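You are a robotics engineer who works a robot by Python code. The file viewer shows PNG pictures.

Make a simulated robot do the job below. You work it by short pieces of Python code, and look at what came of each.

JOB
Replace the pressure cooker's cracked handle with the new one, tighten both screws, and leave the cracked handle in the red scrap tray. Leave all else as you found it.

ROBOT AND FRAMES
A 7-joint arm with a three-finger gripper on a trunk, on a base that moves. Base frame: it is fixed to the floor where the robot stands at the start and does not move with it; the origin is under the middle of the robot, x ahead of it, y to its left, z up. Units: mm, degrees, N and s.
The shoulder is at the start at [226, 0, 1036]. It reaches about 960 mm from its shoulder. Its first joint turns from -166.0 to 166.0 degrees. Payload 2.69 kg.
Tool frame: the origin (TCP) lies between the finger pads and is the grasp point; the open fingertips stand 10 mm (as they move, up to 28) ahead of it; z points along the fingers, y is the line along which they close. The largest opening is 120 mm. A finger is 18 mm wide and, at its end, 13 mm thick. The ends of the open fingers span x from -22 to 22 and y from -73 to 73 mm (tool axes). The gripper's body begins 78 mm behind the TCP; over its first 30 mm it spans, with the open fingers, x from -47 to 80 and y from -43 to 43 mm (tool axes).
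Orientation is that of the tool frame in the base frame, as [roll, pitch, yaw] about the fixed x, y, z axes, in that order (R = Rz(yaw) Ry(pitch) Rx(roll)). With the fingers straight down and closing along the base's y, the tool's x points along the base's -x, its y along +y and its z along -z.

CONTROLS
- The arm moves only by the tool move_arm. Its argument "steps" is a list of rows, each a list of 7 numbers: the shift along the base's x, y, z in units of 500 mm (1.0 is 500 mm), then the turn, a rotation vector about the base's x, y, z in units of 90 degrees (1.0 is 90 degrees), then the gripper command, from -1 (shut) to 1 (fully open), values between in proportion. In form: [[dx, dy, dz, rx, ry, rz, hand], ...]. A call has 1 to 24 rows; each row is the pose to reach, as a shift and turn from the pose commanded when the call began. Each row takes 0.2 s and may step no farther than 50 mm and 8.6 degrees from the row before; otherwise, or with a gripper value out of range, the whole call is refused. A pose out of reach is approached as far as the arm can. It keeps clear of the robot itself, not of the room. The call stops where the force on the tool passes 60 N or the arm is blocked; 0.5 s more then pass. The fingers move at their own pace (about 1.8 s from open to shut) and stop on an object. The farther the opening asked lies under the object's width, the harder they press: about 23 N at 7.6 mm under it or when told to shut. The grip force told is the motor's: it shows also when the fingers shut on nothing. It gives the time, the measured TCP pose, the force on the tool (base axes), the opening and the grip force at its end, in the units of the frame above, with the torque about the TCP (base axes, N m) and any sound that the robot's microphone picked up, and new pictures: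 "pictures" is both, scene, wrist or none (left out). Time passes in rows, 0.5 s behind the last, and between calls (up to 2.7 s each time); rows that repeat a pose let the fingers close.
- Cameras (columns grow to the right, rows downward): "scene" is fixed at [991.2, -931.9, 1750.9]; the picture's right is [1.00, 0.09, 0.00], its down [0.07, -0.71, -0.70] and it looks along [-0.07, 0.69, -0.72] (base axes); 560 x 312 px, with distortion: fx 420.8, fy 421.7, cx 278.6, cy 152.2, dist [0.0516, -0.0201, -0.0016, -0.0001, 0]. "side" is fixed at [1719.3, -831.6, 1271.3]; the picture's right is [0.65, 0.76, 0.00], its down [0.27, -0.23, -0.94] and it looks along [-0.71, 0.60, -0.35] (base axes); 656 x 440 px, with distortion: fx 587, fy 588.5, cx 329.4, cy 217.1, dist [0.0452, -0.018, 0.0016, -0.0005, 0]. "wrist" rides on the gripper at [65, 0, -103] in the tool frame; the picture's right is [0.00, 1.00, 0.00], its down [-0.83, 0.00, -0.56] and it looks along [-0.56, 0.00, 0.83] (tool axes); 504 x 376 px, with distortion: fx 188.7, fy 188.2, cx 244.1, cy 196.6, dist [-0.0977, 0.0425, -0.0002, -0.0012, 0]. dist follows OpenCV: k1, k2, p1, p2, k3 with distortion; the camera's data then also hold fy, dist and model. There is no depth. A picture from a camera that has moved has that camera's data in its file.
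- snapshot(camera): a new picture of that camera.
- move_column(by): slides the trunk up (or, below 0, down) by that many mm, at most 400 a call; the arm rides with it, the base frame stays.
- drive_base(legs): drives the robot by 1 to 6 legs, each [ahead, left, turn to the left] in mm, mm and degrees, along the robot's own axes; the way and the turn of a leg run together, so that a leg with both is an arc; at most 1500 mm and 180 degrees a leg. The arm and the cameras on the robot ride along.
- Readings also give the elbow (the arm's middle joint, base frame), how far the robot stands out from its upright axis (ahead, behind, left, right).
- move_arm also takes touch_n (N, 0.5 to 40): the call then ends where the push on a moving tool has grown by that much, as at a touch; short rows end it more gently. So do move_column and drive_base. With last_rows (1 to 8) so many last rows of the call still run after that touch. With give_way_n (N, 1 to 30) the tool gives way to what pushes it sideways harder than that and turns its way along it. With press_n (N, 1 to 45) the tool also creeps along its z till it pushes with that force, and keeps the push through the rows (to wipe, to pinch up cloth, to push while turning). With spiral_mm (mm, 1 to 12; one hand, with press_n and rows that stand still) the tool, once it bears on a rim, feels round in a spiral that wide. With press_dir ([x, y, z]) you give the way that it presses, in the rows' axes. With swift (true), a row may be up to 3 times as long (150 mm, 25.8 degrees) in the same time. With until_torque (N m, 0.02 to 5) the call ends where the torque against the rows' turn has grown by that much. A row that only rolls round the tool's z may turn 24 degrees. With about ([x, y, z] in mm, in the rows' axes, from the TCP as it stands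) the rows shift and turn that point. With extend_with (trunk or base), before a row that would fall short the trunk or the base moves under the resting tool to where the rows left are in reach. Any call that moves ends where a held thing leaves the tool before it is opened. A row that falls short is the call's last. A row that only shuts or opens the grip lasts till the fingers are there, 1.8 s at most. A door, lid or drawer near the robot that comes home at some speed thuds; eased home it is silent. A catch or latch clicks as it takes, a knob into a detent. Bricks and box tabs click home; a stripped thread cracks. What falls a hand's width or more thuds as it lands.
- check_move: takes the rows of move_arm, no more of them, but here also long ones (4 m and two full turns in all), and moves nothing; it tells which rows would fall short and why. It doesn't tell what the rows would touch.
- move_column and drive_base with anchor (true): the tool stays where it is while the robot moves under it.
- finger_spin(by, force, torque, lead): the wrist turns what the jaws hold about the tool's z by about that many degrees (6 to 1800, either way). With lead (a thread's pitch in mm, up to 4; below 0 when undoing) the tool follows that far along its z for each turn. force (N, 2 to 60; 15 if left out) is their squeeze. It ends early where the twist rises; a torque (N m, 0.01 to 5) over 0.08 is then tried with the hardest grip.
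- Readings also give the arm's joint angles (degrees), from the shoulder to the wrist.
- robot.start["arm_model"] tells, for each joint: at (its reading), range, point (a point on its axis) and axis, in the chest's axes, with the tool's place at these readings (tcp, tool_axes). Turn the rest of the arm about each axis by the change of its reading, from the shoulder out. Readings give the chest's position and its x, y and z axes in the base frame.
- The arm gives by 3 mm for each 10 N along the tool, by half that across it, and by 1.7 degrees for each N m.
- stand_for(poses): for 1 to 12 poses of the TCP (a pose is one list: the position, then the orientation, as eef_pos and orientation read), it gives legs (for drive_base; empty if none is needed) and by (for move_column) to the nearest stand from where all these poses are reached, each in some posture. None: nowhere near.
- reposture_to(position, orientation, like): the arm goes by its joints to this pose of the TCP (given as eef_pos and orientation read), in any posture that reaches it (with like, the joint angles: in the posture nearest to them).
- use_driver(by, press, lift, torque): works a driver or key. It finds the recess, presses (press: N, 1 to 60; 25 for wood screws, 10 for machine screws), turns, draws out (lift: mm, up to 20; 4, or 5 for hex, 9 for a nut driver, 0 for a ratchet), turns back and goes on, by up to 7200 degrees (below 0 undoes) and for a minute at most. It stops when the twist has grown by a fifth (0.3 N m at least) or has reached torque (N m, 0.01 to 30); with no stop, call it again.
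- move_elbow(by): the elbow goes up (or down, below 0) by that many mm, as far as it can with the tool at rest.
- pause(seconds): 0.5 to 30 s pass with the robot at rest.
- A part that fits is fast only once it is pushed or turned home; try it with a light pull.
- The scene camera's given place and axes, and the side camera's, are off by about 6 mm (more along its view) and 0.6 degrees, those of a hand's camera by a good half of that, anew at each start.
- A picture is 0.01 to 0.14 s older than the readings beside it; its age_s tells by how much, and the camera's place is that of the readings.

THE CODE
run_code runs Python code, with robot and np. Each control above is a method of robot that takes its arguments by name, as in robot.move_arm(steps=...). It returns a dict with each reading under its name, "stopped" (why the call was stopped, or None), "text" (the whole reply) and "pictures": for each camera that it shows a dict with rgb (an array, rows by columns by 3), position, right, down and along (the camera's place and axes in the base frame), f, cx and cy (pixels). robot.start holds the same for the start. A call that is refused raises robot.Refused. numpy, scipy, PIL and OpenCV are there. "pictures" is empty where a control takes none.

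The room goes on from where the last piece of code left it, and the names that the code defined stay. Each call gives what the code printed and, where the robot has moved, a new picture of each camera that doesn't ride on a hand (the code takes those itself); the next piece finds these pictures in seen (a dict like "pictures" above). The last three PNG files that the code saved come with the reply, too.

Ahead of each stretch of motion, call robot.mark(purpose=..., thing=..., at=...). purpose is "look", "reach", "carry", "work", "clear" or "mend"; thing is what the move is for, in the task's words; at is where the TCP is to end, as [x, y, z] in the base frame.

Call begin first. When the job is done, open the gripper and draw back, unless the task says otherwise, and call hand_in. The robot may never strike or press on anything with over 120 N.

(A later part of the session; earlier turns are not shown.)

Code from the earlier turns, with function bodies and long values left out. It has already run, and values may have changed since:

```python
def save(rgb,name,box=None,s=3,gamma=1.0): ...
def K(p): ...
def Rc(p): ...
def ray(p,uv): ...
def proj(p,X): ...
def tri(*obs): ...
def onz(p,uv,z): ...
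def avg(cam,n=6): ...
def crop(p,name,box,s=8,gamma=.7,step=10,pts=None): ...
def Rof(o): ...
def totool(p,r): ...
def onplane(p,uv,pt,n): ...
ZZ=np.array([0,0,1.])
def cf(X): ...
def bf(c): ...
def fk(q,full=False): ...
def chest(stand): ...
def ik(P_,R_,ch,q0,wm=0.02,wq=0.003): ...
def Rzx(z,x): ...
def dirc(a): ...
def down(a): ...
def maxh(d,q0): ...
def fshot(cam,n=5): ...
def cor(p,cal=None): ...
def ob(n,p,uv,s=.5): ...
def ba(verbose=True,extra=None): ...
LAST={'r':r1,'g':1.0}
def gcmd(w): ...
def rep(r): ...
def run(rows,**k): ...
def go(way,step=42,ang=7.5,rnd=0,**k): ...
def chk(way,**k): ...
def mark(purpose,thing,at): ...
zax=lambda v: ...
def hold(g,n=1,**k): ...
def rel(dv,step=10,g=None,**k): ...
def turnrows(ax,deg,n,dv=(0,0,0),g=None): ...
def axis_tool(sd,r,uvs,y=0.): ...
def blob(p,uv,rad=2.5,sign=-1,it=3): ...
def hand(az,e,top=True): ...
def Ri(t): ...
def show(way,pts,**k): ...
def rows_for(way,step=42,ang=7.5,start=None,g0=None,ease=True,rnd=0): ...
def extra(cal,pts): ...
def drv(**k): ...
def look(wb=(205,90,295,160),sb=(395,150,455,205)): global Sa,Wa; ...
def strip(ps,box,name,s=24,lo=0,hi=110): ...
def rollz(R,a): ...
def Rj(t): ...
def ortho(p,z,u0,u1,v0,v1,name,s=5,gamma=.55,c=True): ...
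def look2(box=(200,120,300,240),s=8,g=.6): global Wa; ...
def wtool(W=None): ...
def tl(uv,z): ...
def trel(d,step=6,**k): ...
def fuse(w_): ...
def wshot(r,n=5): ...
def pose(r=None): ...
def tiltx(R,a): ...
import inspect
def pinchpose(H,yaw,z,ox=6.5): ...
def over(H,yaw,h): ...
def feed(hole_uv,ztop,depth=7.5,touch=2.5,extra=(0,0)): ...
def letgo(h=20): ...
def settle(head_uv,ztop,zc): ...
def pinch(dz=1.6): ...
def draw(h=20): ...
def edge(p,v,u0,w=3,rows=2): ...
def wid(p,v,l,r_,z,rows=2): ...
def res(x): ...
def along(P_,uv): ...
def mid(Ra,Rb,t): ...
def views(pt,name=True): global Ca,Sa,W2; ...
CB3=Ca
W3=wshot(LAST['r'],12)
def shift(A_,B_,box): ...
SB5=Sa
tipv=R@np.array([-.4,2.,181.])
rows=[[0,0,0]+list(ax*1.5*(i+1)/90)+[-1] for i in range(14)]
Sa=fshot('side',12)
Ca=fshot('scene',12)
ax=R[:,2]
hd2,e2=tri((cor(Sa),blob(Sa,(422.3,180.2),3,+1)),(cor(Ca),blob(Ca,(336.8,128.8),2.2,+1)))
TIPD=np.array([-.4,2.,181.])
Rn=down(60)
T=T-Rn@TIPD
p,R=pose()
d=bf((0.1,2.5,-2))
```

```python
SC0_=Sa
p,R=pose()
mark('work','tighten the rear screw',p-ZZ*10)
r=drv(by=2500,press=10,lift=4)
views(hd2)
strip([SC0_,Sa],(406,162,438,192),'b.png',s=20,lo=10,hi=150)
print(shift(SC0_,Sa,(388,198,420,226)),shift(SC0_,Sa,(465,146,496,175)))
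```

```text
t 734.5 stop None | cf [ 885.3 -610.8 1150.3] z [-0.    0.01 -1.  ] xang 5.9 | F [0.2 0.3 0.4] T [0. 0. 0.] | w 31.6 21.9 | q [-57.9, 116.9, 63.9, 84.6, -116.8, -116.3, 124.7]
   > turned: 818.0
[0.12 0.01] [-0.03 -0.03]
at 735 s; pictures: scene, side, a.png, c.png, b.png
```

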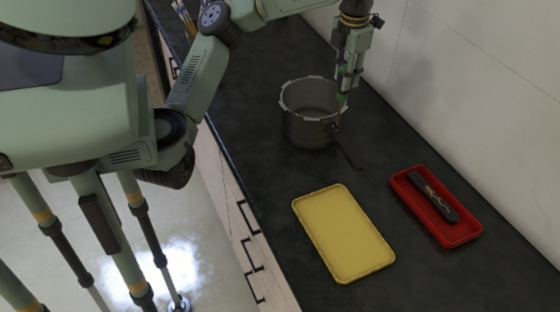

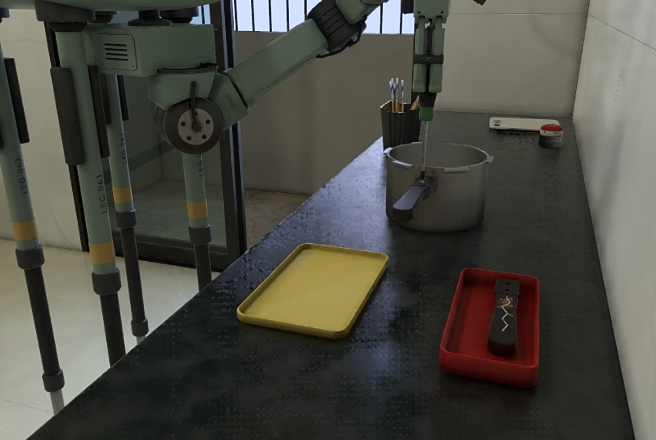

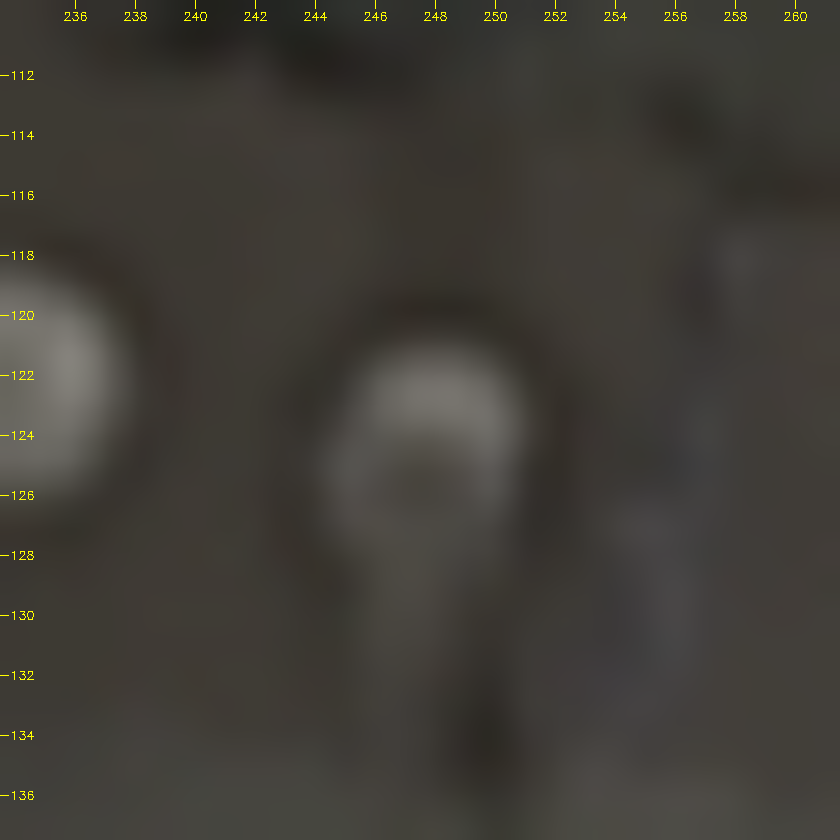

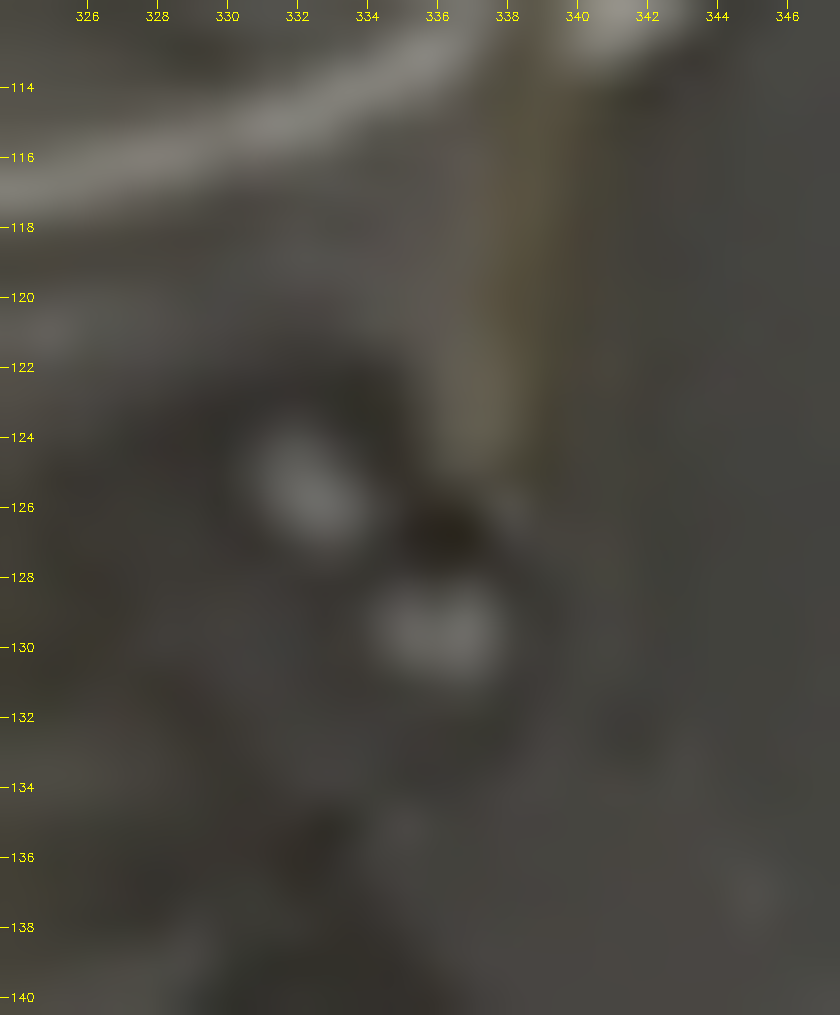

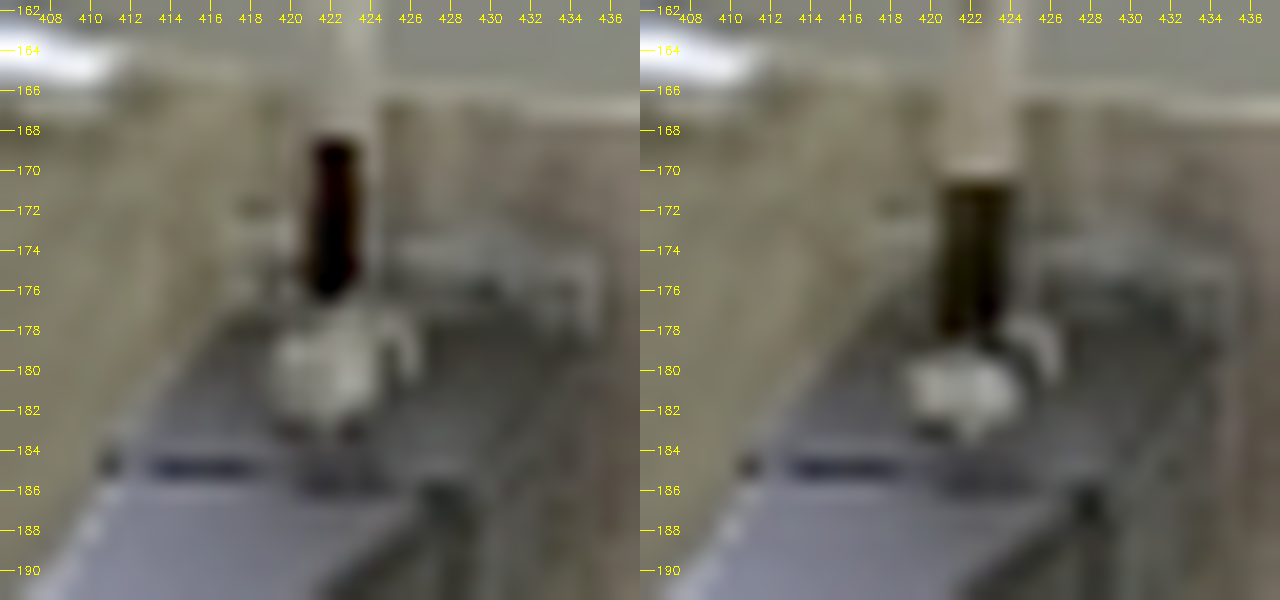

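```python
SC1_=Sa
r=drv(by=2500,press=10,lift=4)
views(hd2)
strip([SC1_,Sa],(406,162,438,192),'b.png',s=20,lo=10,hi=150)
print(shift(SC1_,Sa,(388,198,420,226)),shift(SC1_,Sa,(465,146,496,175)))
```

```text
t 783.5 stop None | cf [ 885.  -610.6 1147.5] z [-0.    0.01 -1.  ] xang 26.7 | F [-1.1  0.2  0.5] T [ 0.01 -0.02 -0.02] | w 31.6 22.4 | q [-58.0, 116.6, 63.8, 85.1, -116.7, -116.3, 103.8]
   > turned: 912.0
[-0.   -0.01] [0.01 0.01]
at 784 s; pictures: scene, side, a.png, c.png, b.png
```

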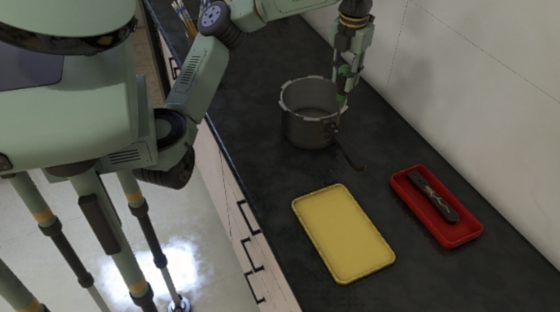

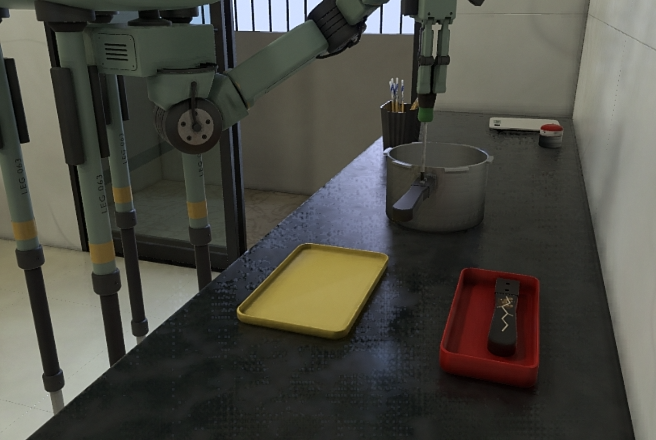

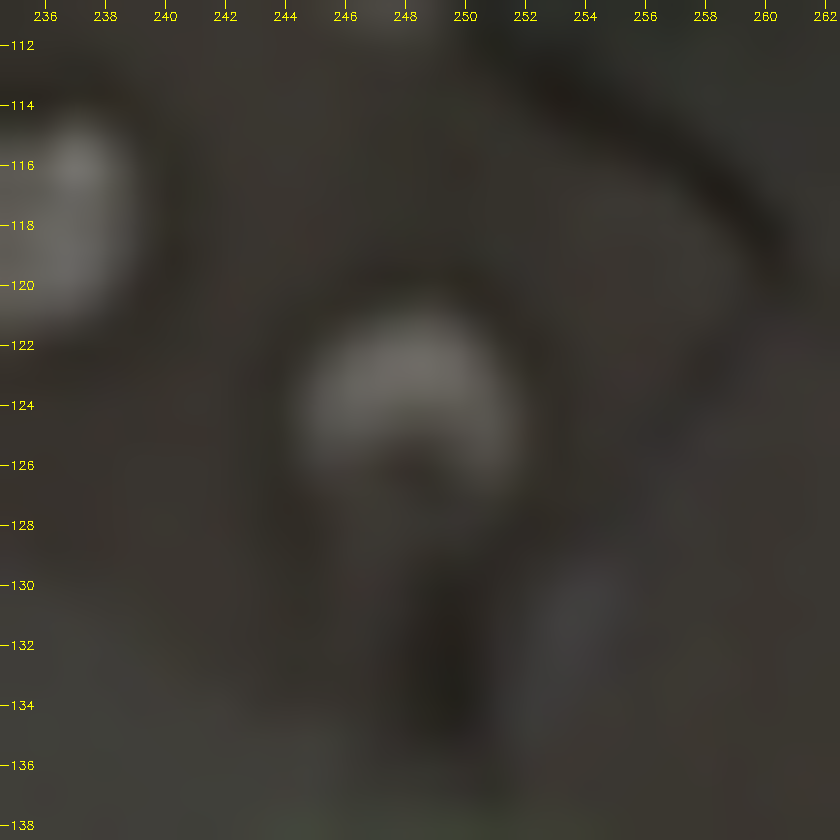

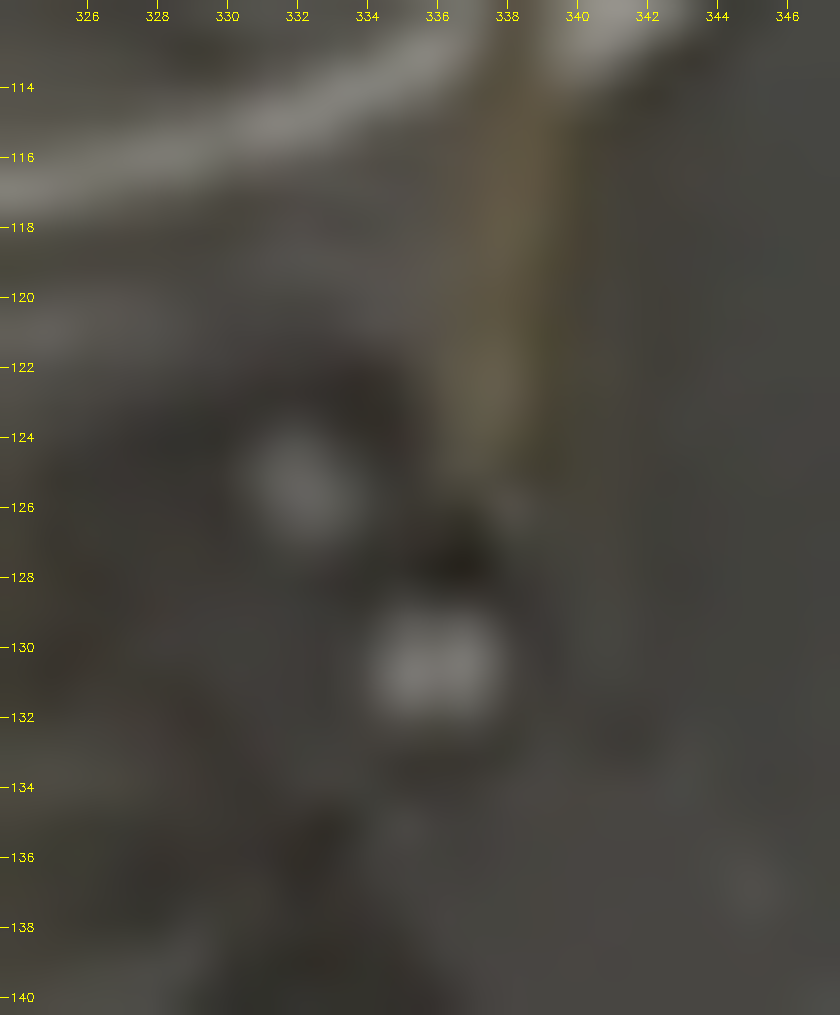

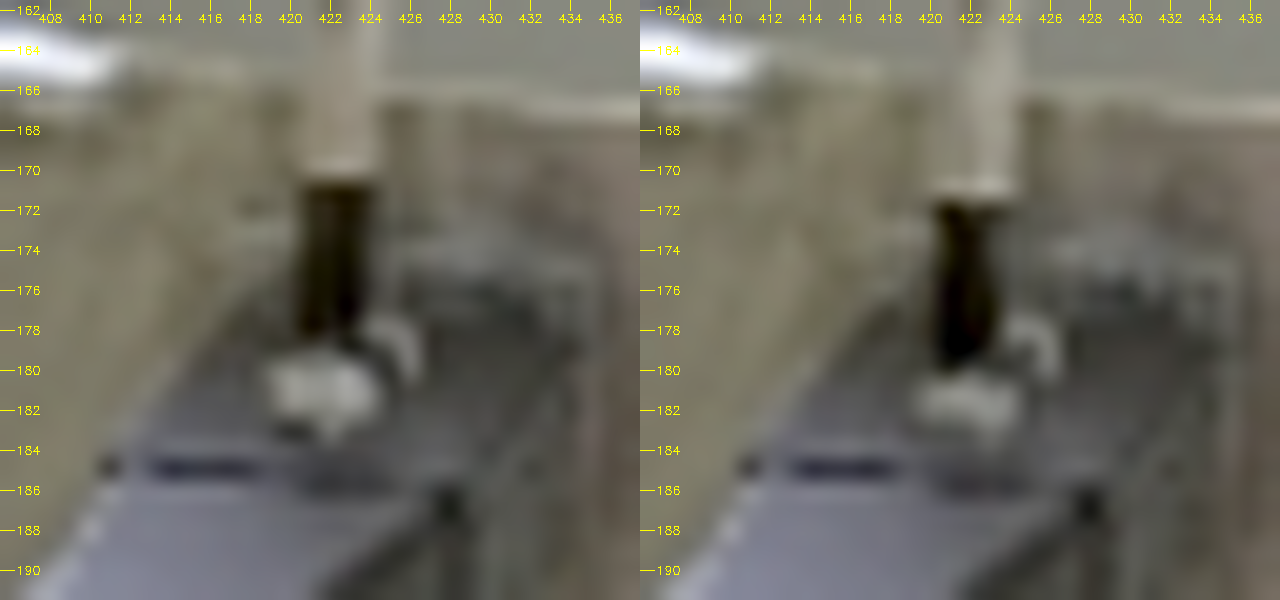

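```python
SC2_=Sa
r=drv(by=900,press=10,lift=4)
views(hd2)
strip([SC2_,Sa],(406,162,438,192),'b.png',s=20,lo=10,hi=150)
print(shift(SC2_,Sa,(388,198,420,226)),shift(SC2_,Sa,(465,146,496,175)))
```

```text
t 803.6 stop the twist has grown | cf [ 883.8 -611.5 1142.6] z [-0.02  0.01 -1.  ] xang 107.0 | F [-2.2  1.  -0.7] T [0.1  0.15 0.03] | w 31.6 21.9 | q [-57.9, 115.8, 63.9, 85.4, -117.1, -116.5, 22.9]
   > turned: 268.0
   > stopped: the twist has grown
[-3.54 -0.63] [1.72 0.29]
at 804 s; pictures: scene, side, a.png, c.png, b.png
```

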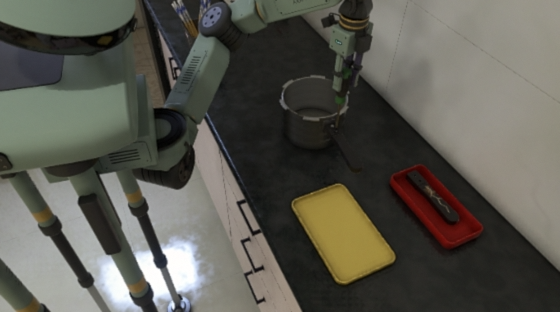

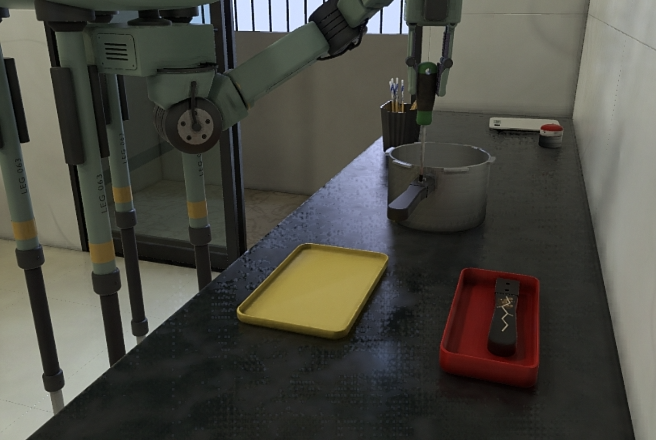

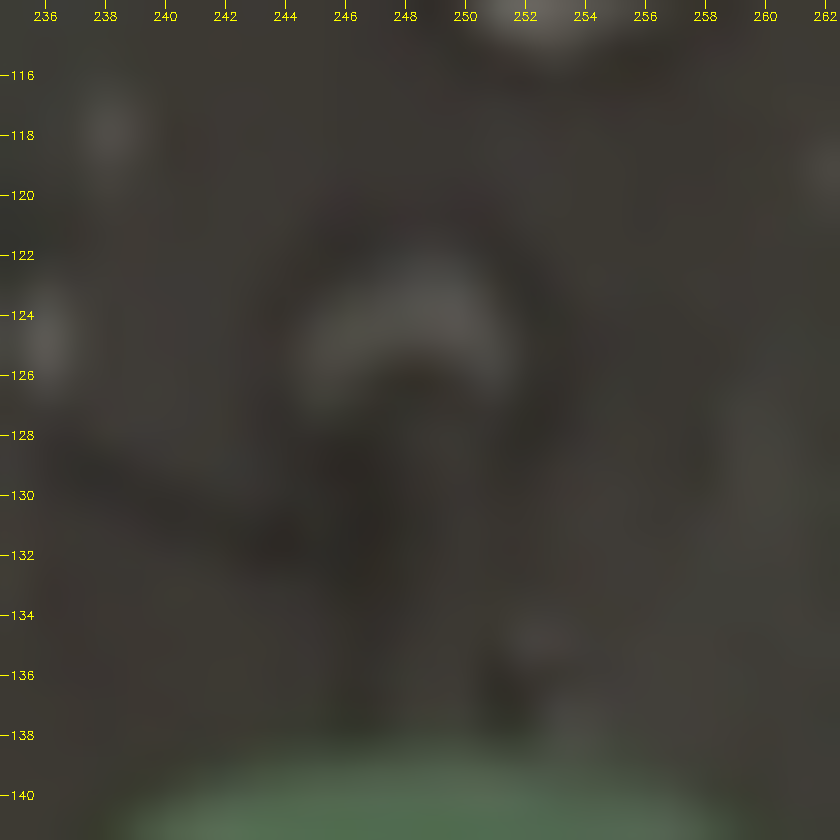

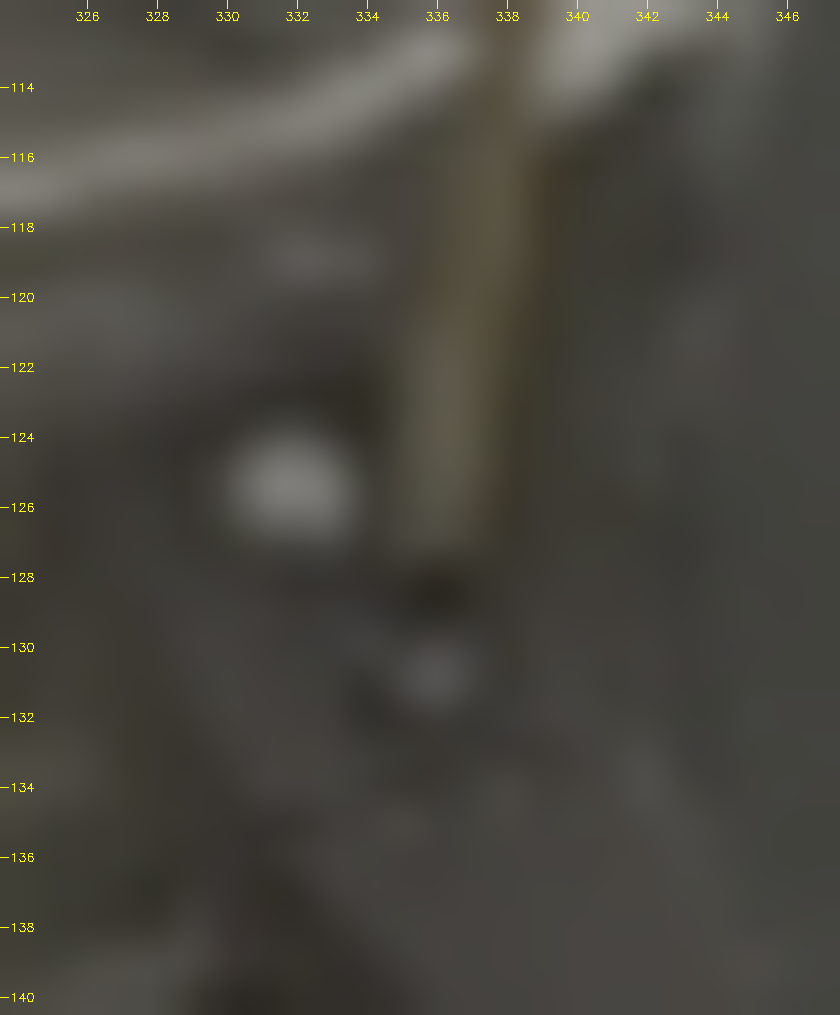

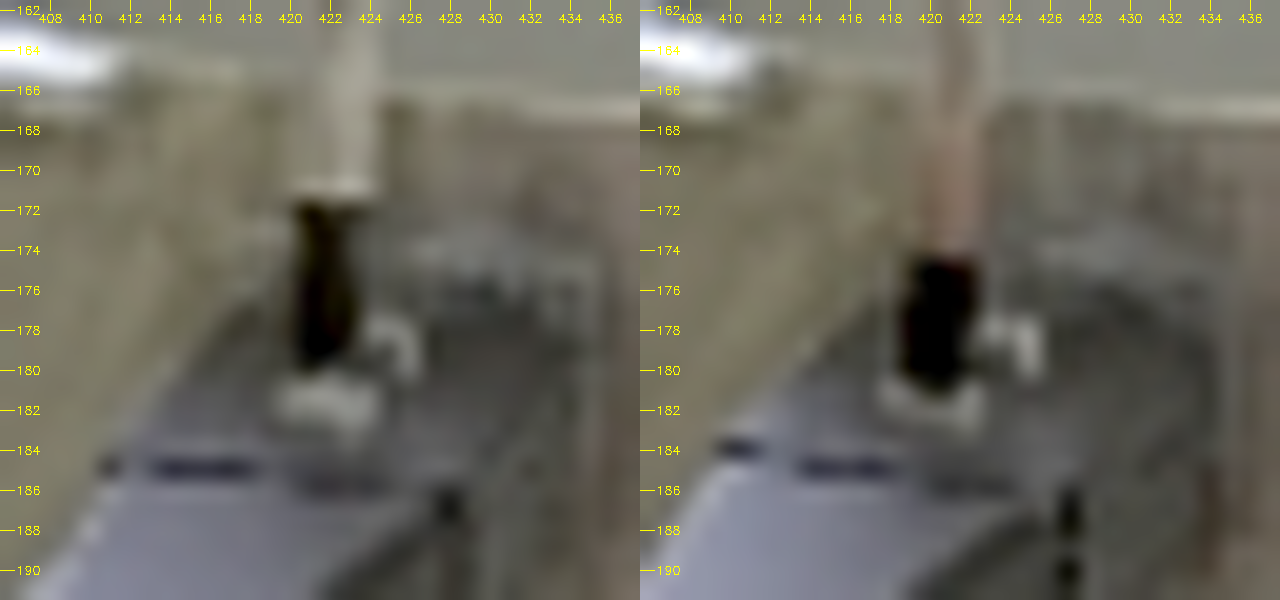

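```python
SC3_=Sa
p,R=pose();ax=R[:,2];tipv=R@np.array([-.4,2.,181.])
rows=[[0,0,0,0,0,0,-1]]*4+[[0,0,0]+list(ax*1.6*(i+1)/90)+[-1] for i in range(20)]
r=run(rows,press_n=10,until_torque=.42,about=[float(x) for x in tipv])
Sa=fshot('side',12);Ca=fshot('scene',12)
strip([SC3_,Sa],(380,140,495,235),'b.png',s=6,lo=10,hi=150)
print(shift(SC3_,Sa,(384,198,416,226)),shift(SC3_,Sa,(467,146,498,175)))
```

```text
t 811.7 stop None | cf [ 883.3 -608.7 1142.3] z [-0.04  0.01 -1.  ] xang 75.7 | F [-2.1  1.1  8.2] T [0.19 0.58 0.19] | w 31.6 21.6 | q [-57.7, 115.4, 63.9, 84.9, -117.3, -117.3, 54.4]
   > joints allow a turn about the tool's z of: [110.0, -230.0]
[-4.39 -3.67] [4.1  0.44]
at 812 s; pictures: scene, side, b.png
```

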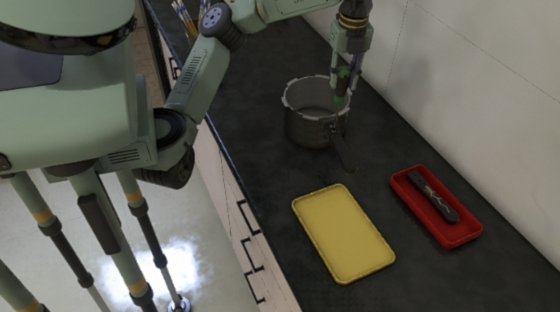

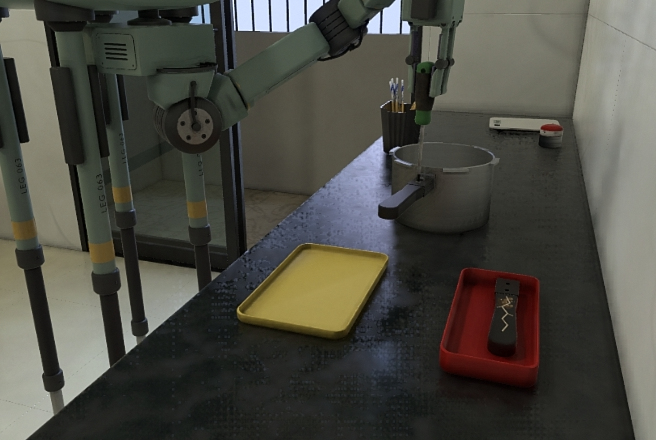

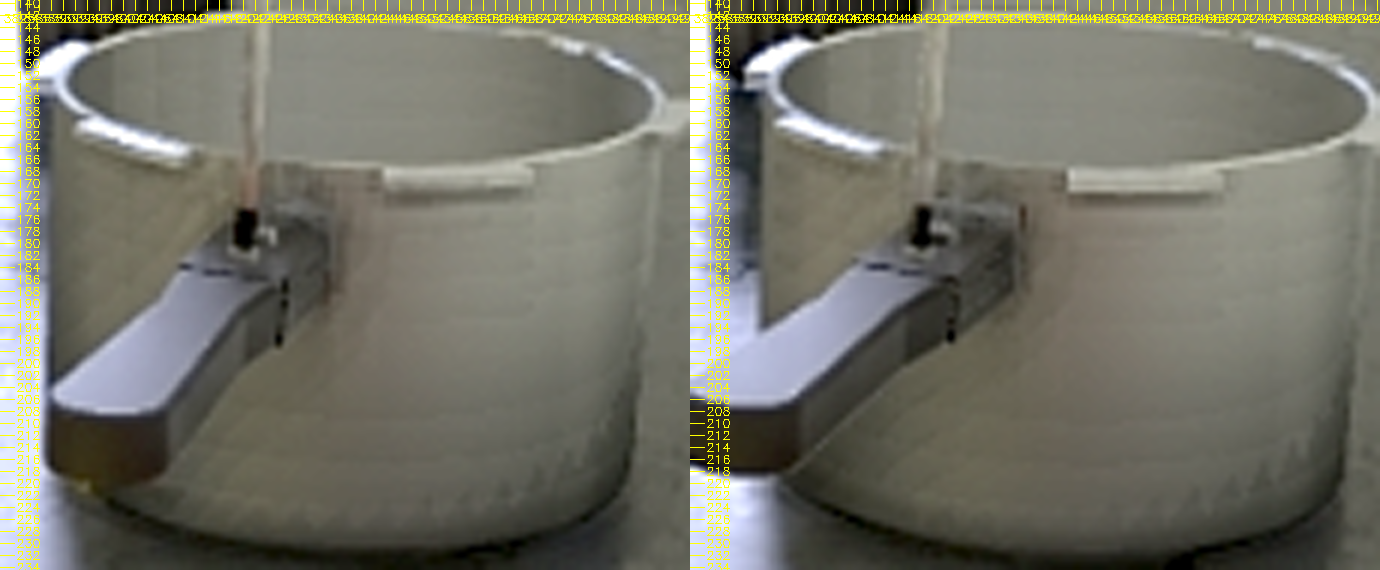

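```python
SC4_,CC4_=Sa,Ca
W4=wshot(LAST['r'],12)
strip([W3,W4],(215,105,285,240),'a.png',s=7,lo=5,hi=130)
strip([CB3,Ca],(270,70,375,180),'b.png',s=7,lo=5,hi=130)
ortho(Ca,960,770,1000,-770,-360,'c.png',s=2.4)
```

```text
at 812 s; pictures: a.png, b.png, c.png
```

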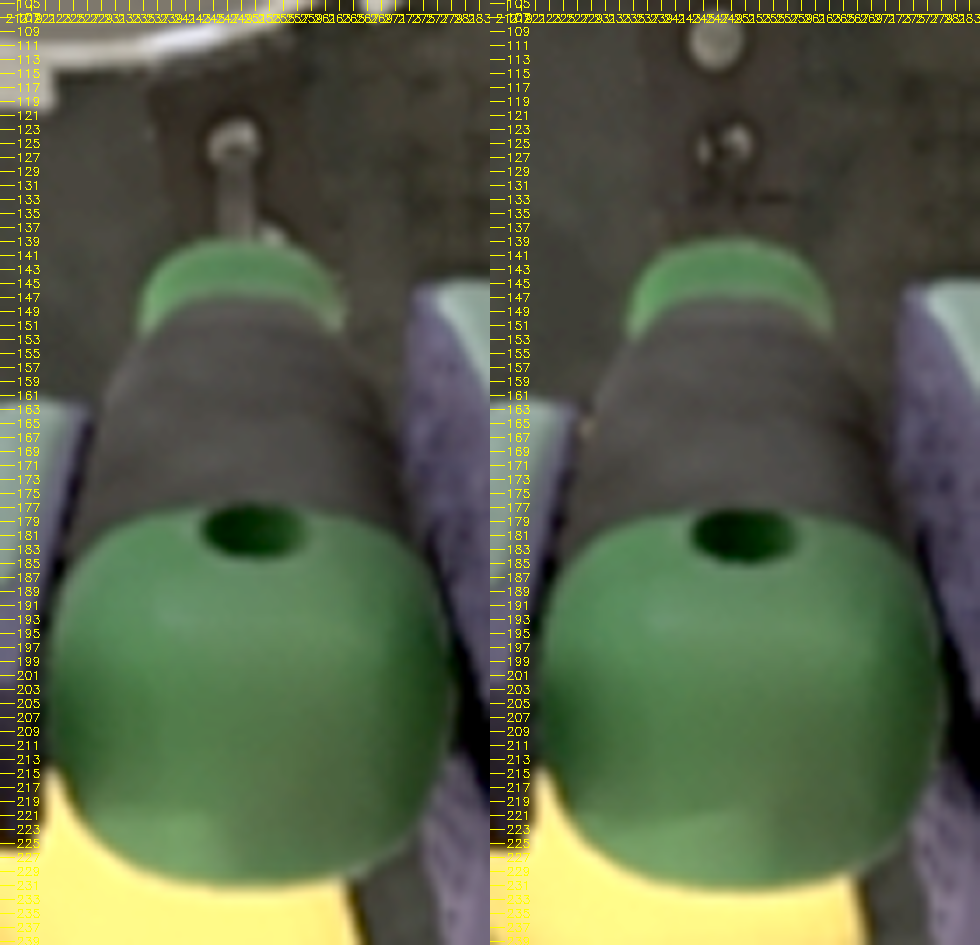

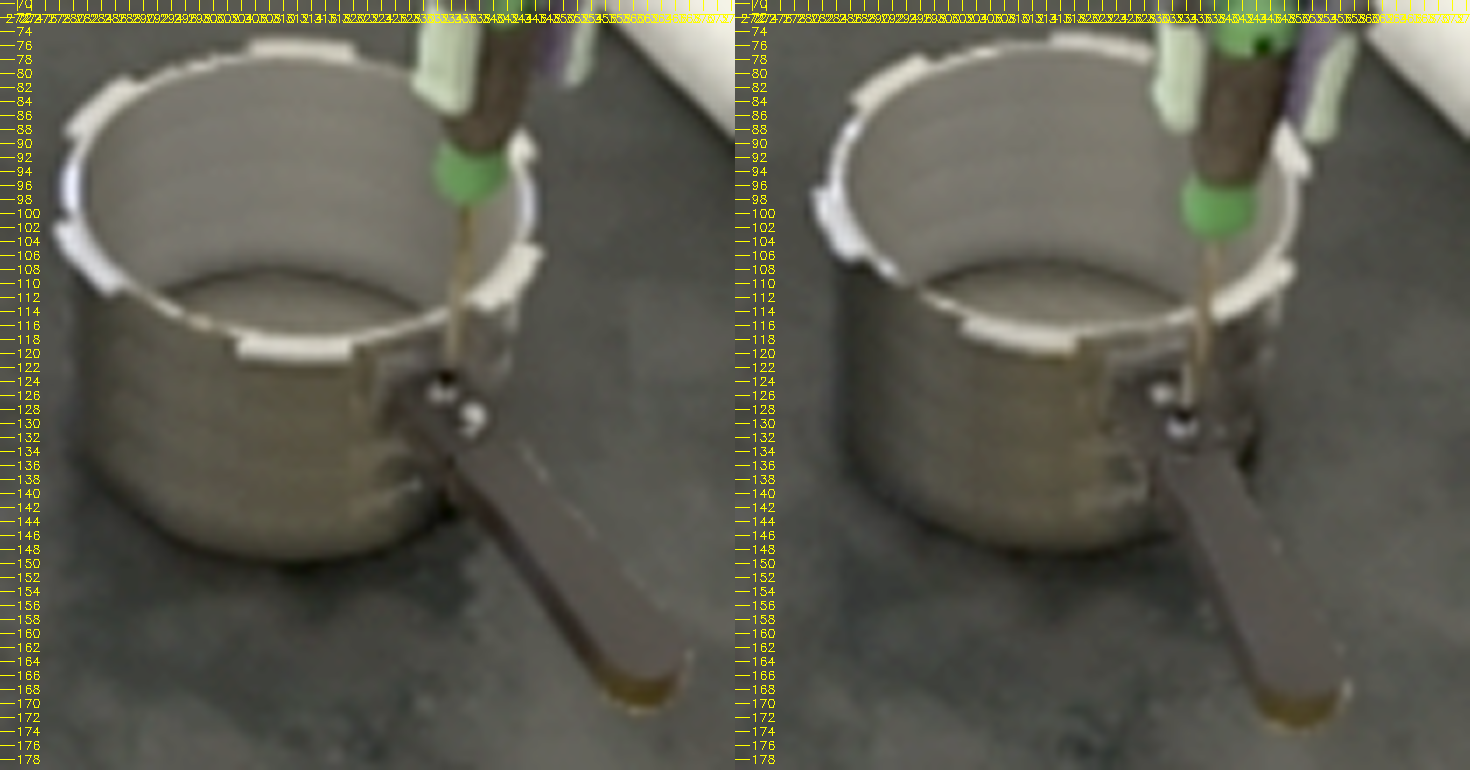

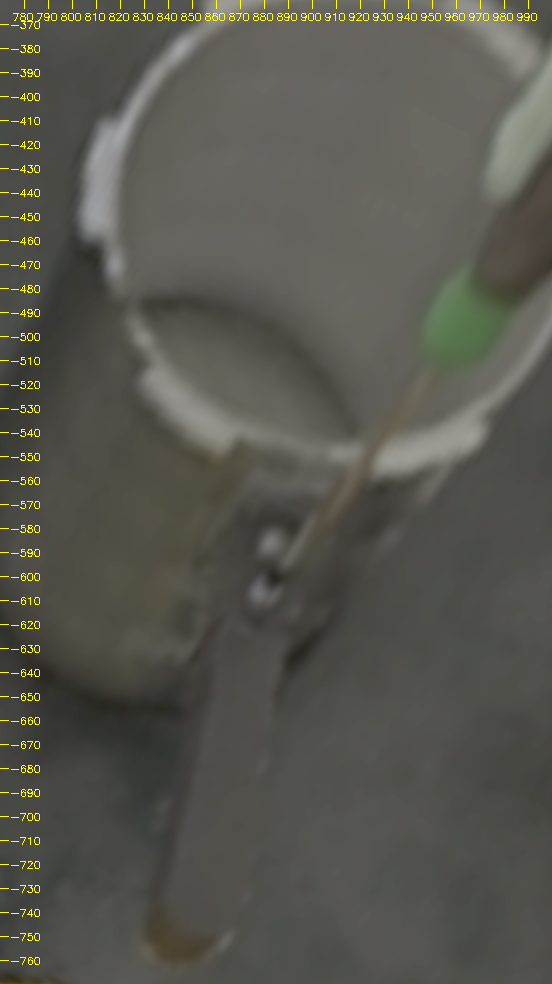

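```python
def potang(Ca):
    a=ortho(Ca,960,790,950,-770,-560,None,s=2);return a
p,R=pose();tipv=R@np.array([-.4,2.,181.]);ax=-ZZ
rows=[[0,0,0,0,0,0,-1]]*5+[[0,0,0]+list(ax*1.0*(i+1)/90)+[-1] for i in range(8)]
r=run(rows,press_n=4.5,until_torque=.25,about=[float(x) for x in tipv])
Sa=fshot('side',12);Ca=fshot('scene',12)
strip([SC4_,Sa],(365,140,505,235),'b.png',s=5,lo=10,hi=150)
print(shift(SC4_,Sa,(374,196,406,224)),shift(SC4_,Sa,(470,146,502,175)),shift(CC4_,Ca,(335,155,362,178)))
```

```text
t 815.8 stop None | cf [ 882.4 -609.7 1142.5] z [-0.03  0.01 -1.  ] xang 67.5 | F [-3.   2.   4.2] T [0.16 0.41 0.21] | w 31.6 21.5 | q [-57.8, 115.9, 64.2, 85.2, -117.4, -117.0, 62.5]
   > joints allow a turn about the tool's z of: [100.0, -240.0]
[ 0.02 -0.05] [0.03 0.02] [0.01 0.03]
at 816 s; pictures: scene, side, b.png
```

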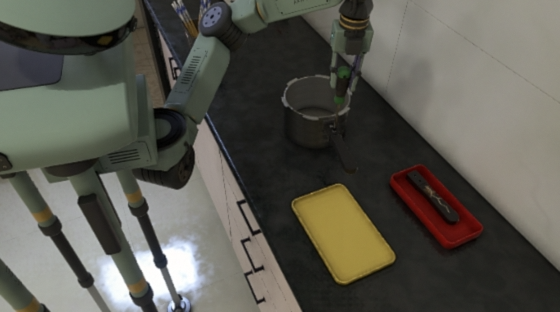

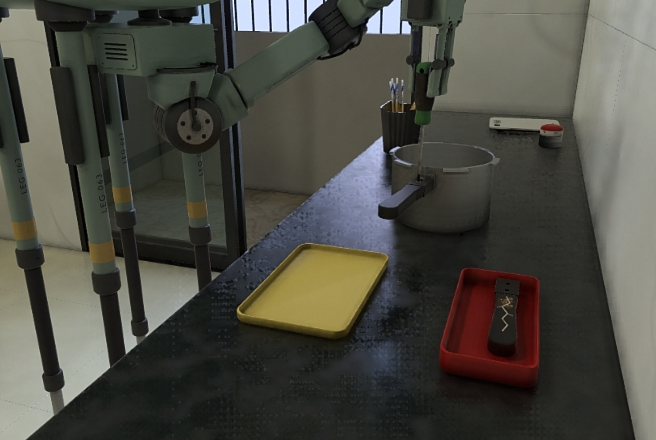

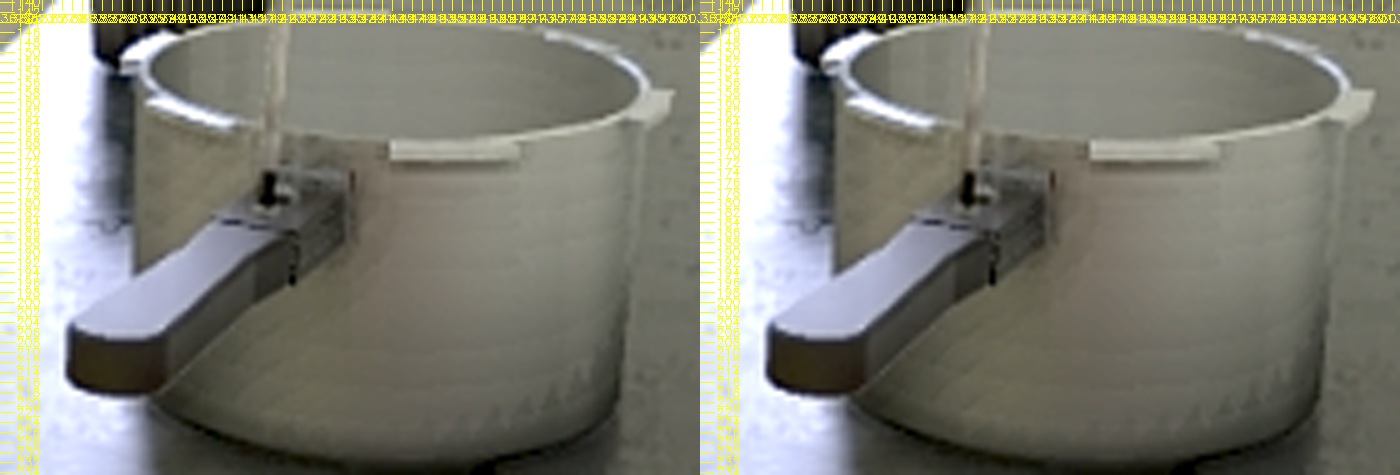

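```python
def nip(deg,rate=1.4,press=4.5,ut=.25):
    global Sa,Ca
    S0,C0=Sa,Ca
    p,R=pose();tipv=R@np.array([-.4,2.,181.]);n=int(round(deg/rate))
    r=run([[0,0,0]+list(-ZZ*rate*(i+1)/90)+[-1] for i in range(n)],press_n=press,until_torque=ut,about=[float(x) for x in tipv])
    Sa=fshot('side',12);Ca=fshot('scene',12)
    strip([S0,Sa],(365,140,505,235),'b.png',s=5,lo=10,hi=150)
    print('tail',shift(S0,Sa,(372,196,406,224)),'lug',shift(S0,Sa,(470,146,502,175)),'tail(scene)',shift(C0,Ca,(333,155,362,178)),'screw',shift(S0,Sa,(410,160,432,188)))
    return r
r=nip(18)
```

```text
t 820.5 stop None | cf [ 882.7 -612.2 1143.1] z [-0.04  0.02 -1.  ] xang 49.7 | F [-3.   0.6  4.5] T [0.21 0.45 0.39] | w 31.6 21.6 | q [-57.3, 116.2, 64.7, 84.7, -117.3, -117.2, 80.5]
   > joints allow a turn about the tool's z of: [90.0, -250.0]
tail [-0.17 -0.  ] lug [0.22 0.03] tail(scene) [-0.24 -0.19] screw [-0.04  0.  ]
at 821 s; pictures: scene, side, b.png
```

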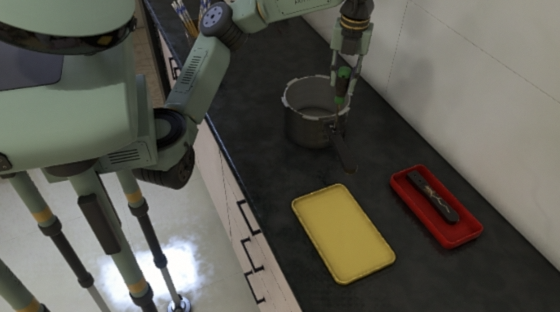

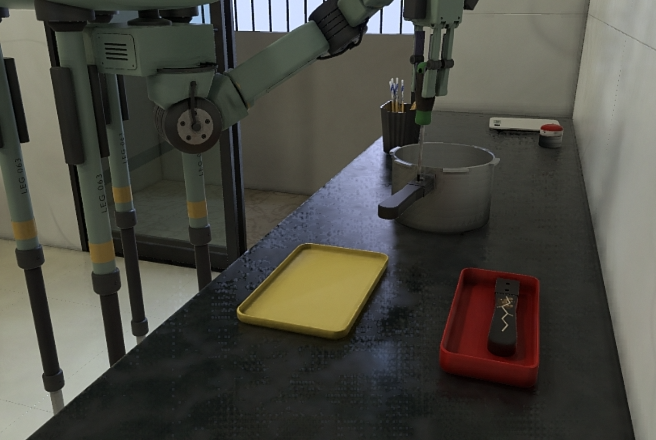

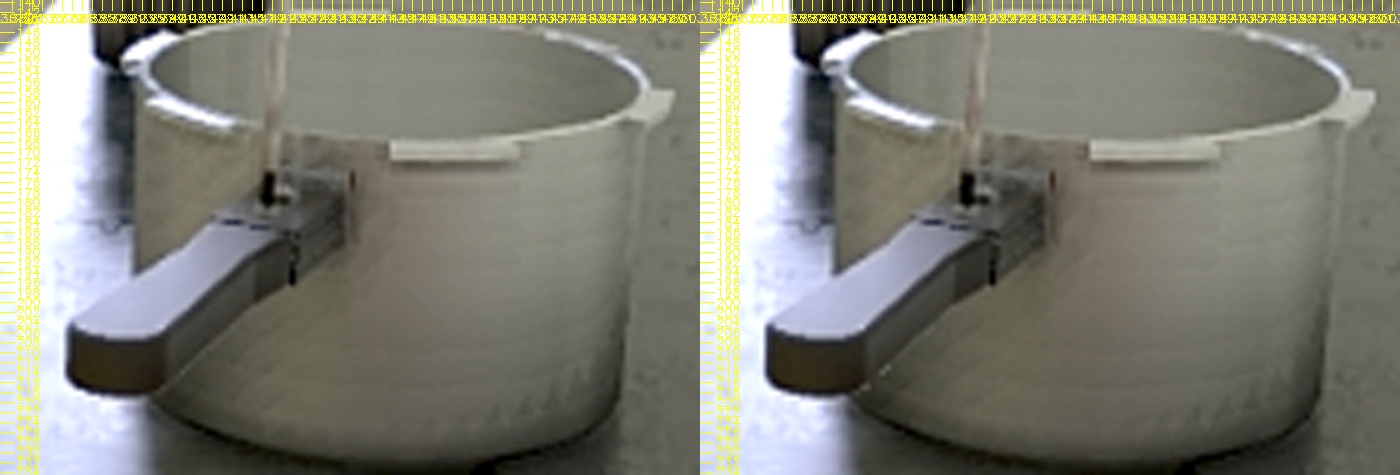

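```python
r=nip(8,rate=1.35,ut=.15)
r=run([[0,0,0]+list(ZZ*a/90)+[-1] for a in (1.5,3,3,3)])
```

```text
t 822.3 stop None | cf [ 881.3 -610.6 1143. ] z [-0.03  0.02 -1.  ] xang 41.5 | F [-2.5  1.3  5.7] T [0.34 0.42 0.39] | w 31.6 21.2 | q [-57.5, 116.1, 64.4, 85.2, -117.1, -117.1, 88.4]
   > joints allow a turn about the tool's z of: [80.0, -260.0]
tail [-1.18 -0.31] lug [0.59 0.07] tail(scene) [-0.84  0.26] screw [-0.18  0.  ]
t 823.4 stop None | cf [ 880.3 -610.7 1142.3] z [-0.02  0.02 -1.  ] xang 43.6 | F [-2.1  2.5  4.8] T [ 0.34  0.37 -0.04] | w 31.6 22.1 | q [-58.4, 117.3, 65.3, 85.8, -118.2, -115.7, 86.9]
   > mean force: [-2.52, 0.54, 4.17]
   > joints allow a turn about the tool's z of: [80.0, -260.0]
at 823 s; pictures: scene, side, b.png
```

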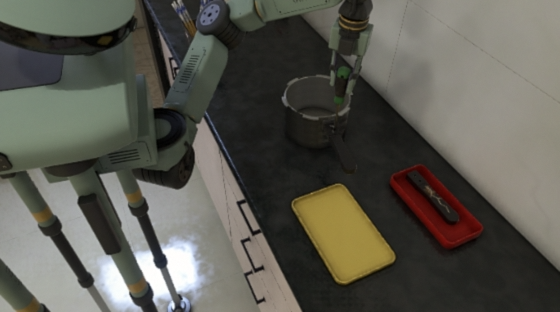

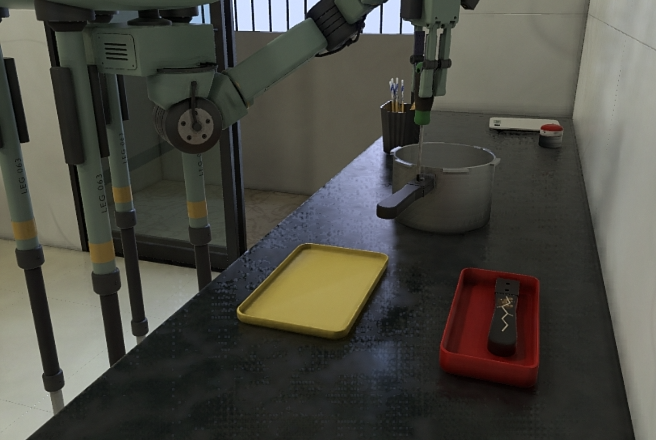

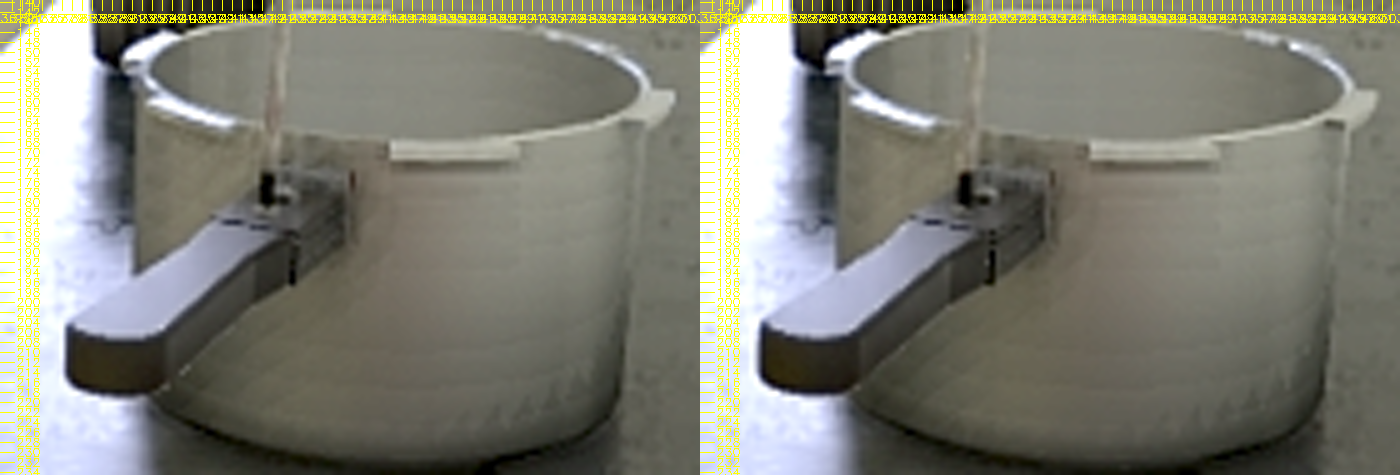

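```python
p,R=pose()
mark('clear','screwdriver out of the rear screw',p+ZZ*24)
r=run([list((ZZ*z+bf((-2,.7,0))*f)/500)+[0,0,0,-1] for z,f in ((1.5,.7),(5,1),(13,1),(24,1))])
W5=wshot(r,14);Sa=fshot('side',14);Ca=fshot('scene',12)
crop(W5,'a.png',(215,90,280,145),s=14,gamma=.6)
crop(Sa,'b.png',(400,160,445,200),s=20)
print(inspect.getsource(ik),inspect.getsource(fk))
for nm,uv,z in (('pen holder',(204,64),850),):
    print(nm,cf(onz(cor(Ca),uv,z)))
print(cf(onz(cor(Sa),(400,150),850)))
```

```text
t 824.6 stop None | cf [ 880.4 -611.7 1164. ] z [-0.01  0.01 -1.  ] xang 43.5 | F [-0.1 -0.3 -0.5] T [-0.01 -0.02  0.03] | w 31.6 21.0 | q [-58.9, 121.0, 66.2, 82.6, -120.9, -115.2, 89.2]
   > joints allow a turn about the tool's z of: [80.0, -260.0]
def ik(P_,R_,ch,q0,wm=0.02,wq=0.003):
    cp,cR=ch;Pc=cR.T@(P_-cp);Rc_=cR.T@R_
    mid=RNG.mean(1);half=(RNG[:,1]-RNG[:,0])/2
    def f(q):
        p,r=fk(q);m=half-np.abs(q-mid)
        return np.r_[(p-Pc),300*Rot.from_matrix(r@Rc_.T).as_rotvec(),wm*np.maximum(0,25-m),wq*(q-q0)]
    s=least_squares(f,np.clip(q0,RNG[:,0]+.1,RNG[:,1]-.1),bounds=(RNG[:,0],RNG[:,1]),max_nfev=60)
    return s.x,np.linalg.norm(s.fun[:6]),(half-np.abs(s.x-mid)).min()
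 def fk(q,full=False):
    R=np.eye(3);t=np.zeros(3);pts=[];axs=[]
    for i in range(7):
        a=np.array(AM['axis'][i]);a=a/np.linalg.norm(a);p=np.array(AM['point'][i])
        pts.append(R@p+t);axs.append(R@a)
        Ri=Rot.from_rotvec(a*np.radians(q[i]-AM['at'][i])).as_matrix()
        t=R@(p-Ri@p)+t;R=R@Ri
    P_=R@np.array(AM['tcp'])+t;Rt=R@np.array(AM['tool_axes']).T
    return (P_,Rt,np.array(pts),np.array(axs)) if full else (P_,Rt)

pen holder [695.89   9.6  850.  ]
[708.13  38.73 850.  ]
at 825 s; pictures: scene, side, a.png, b.png
```

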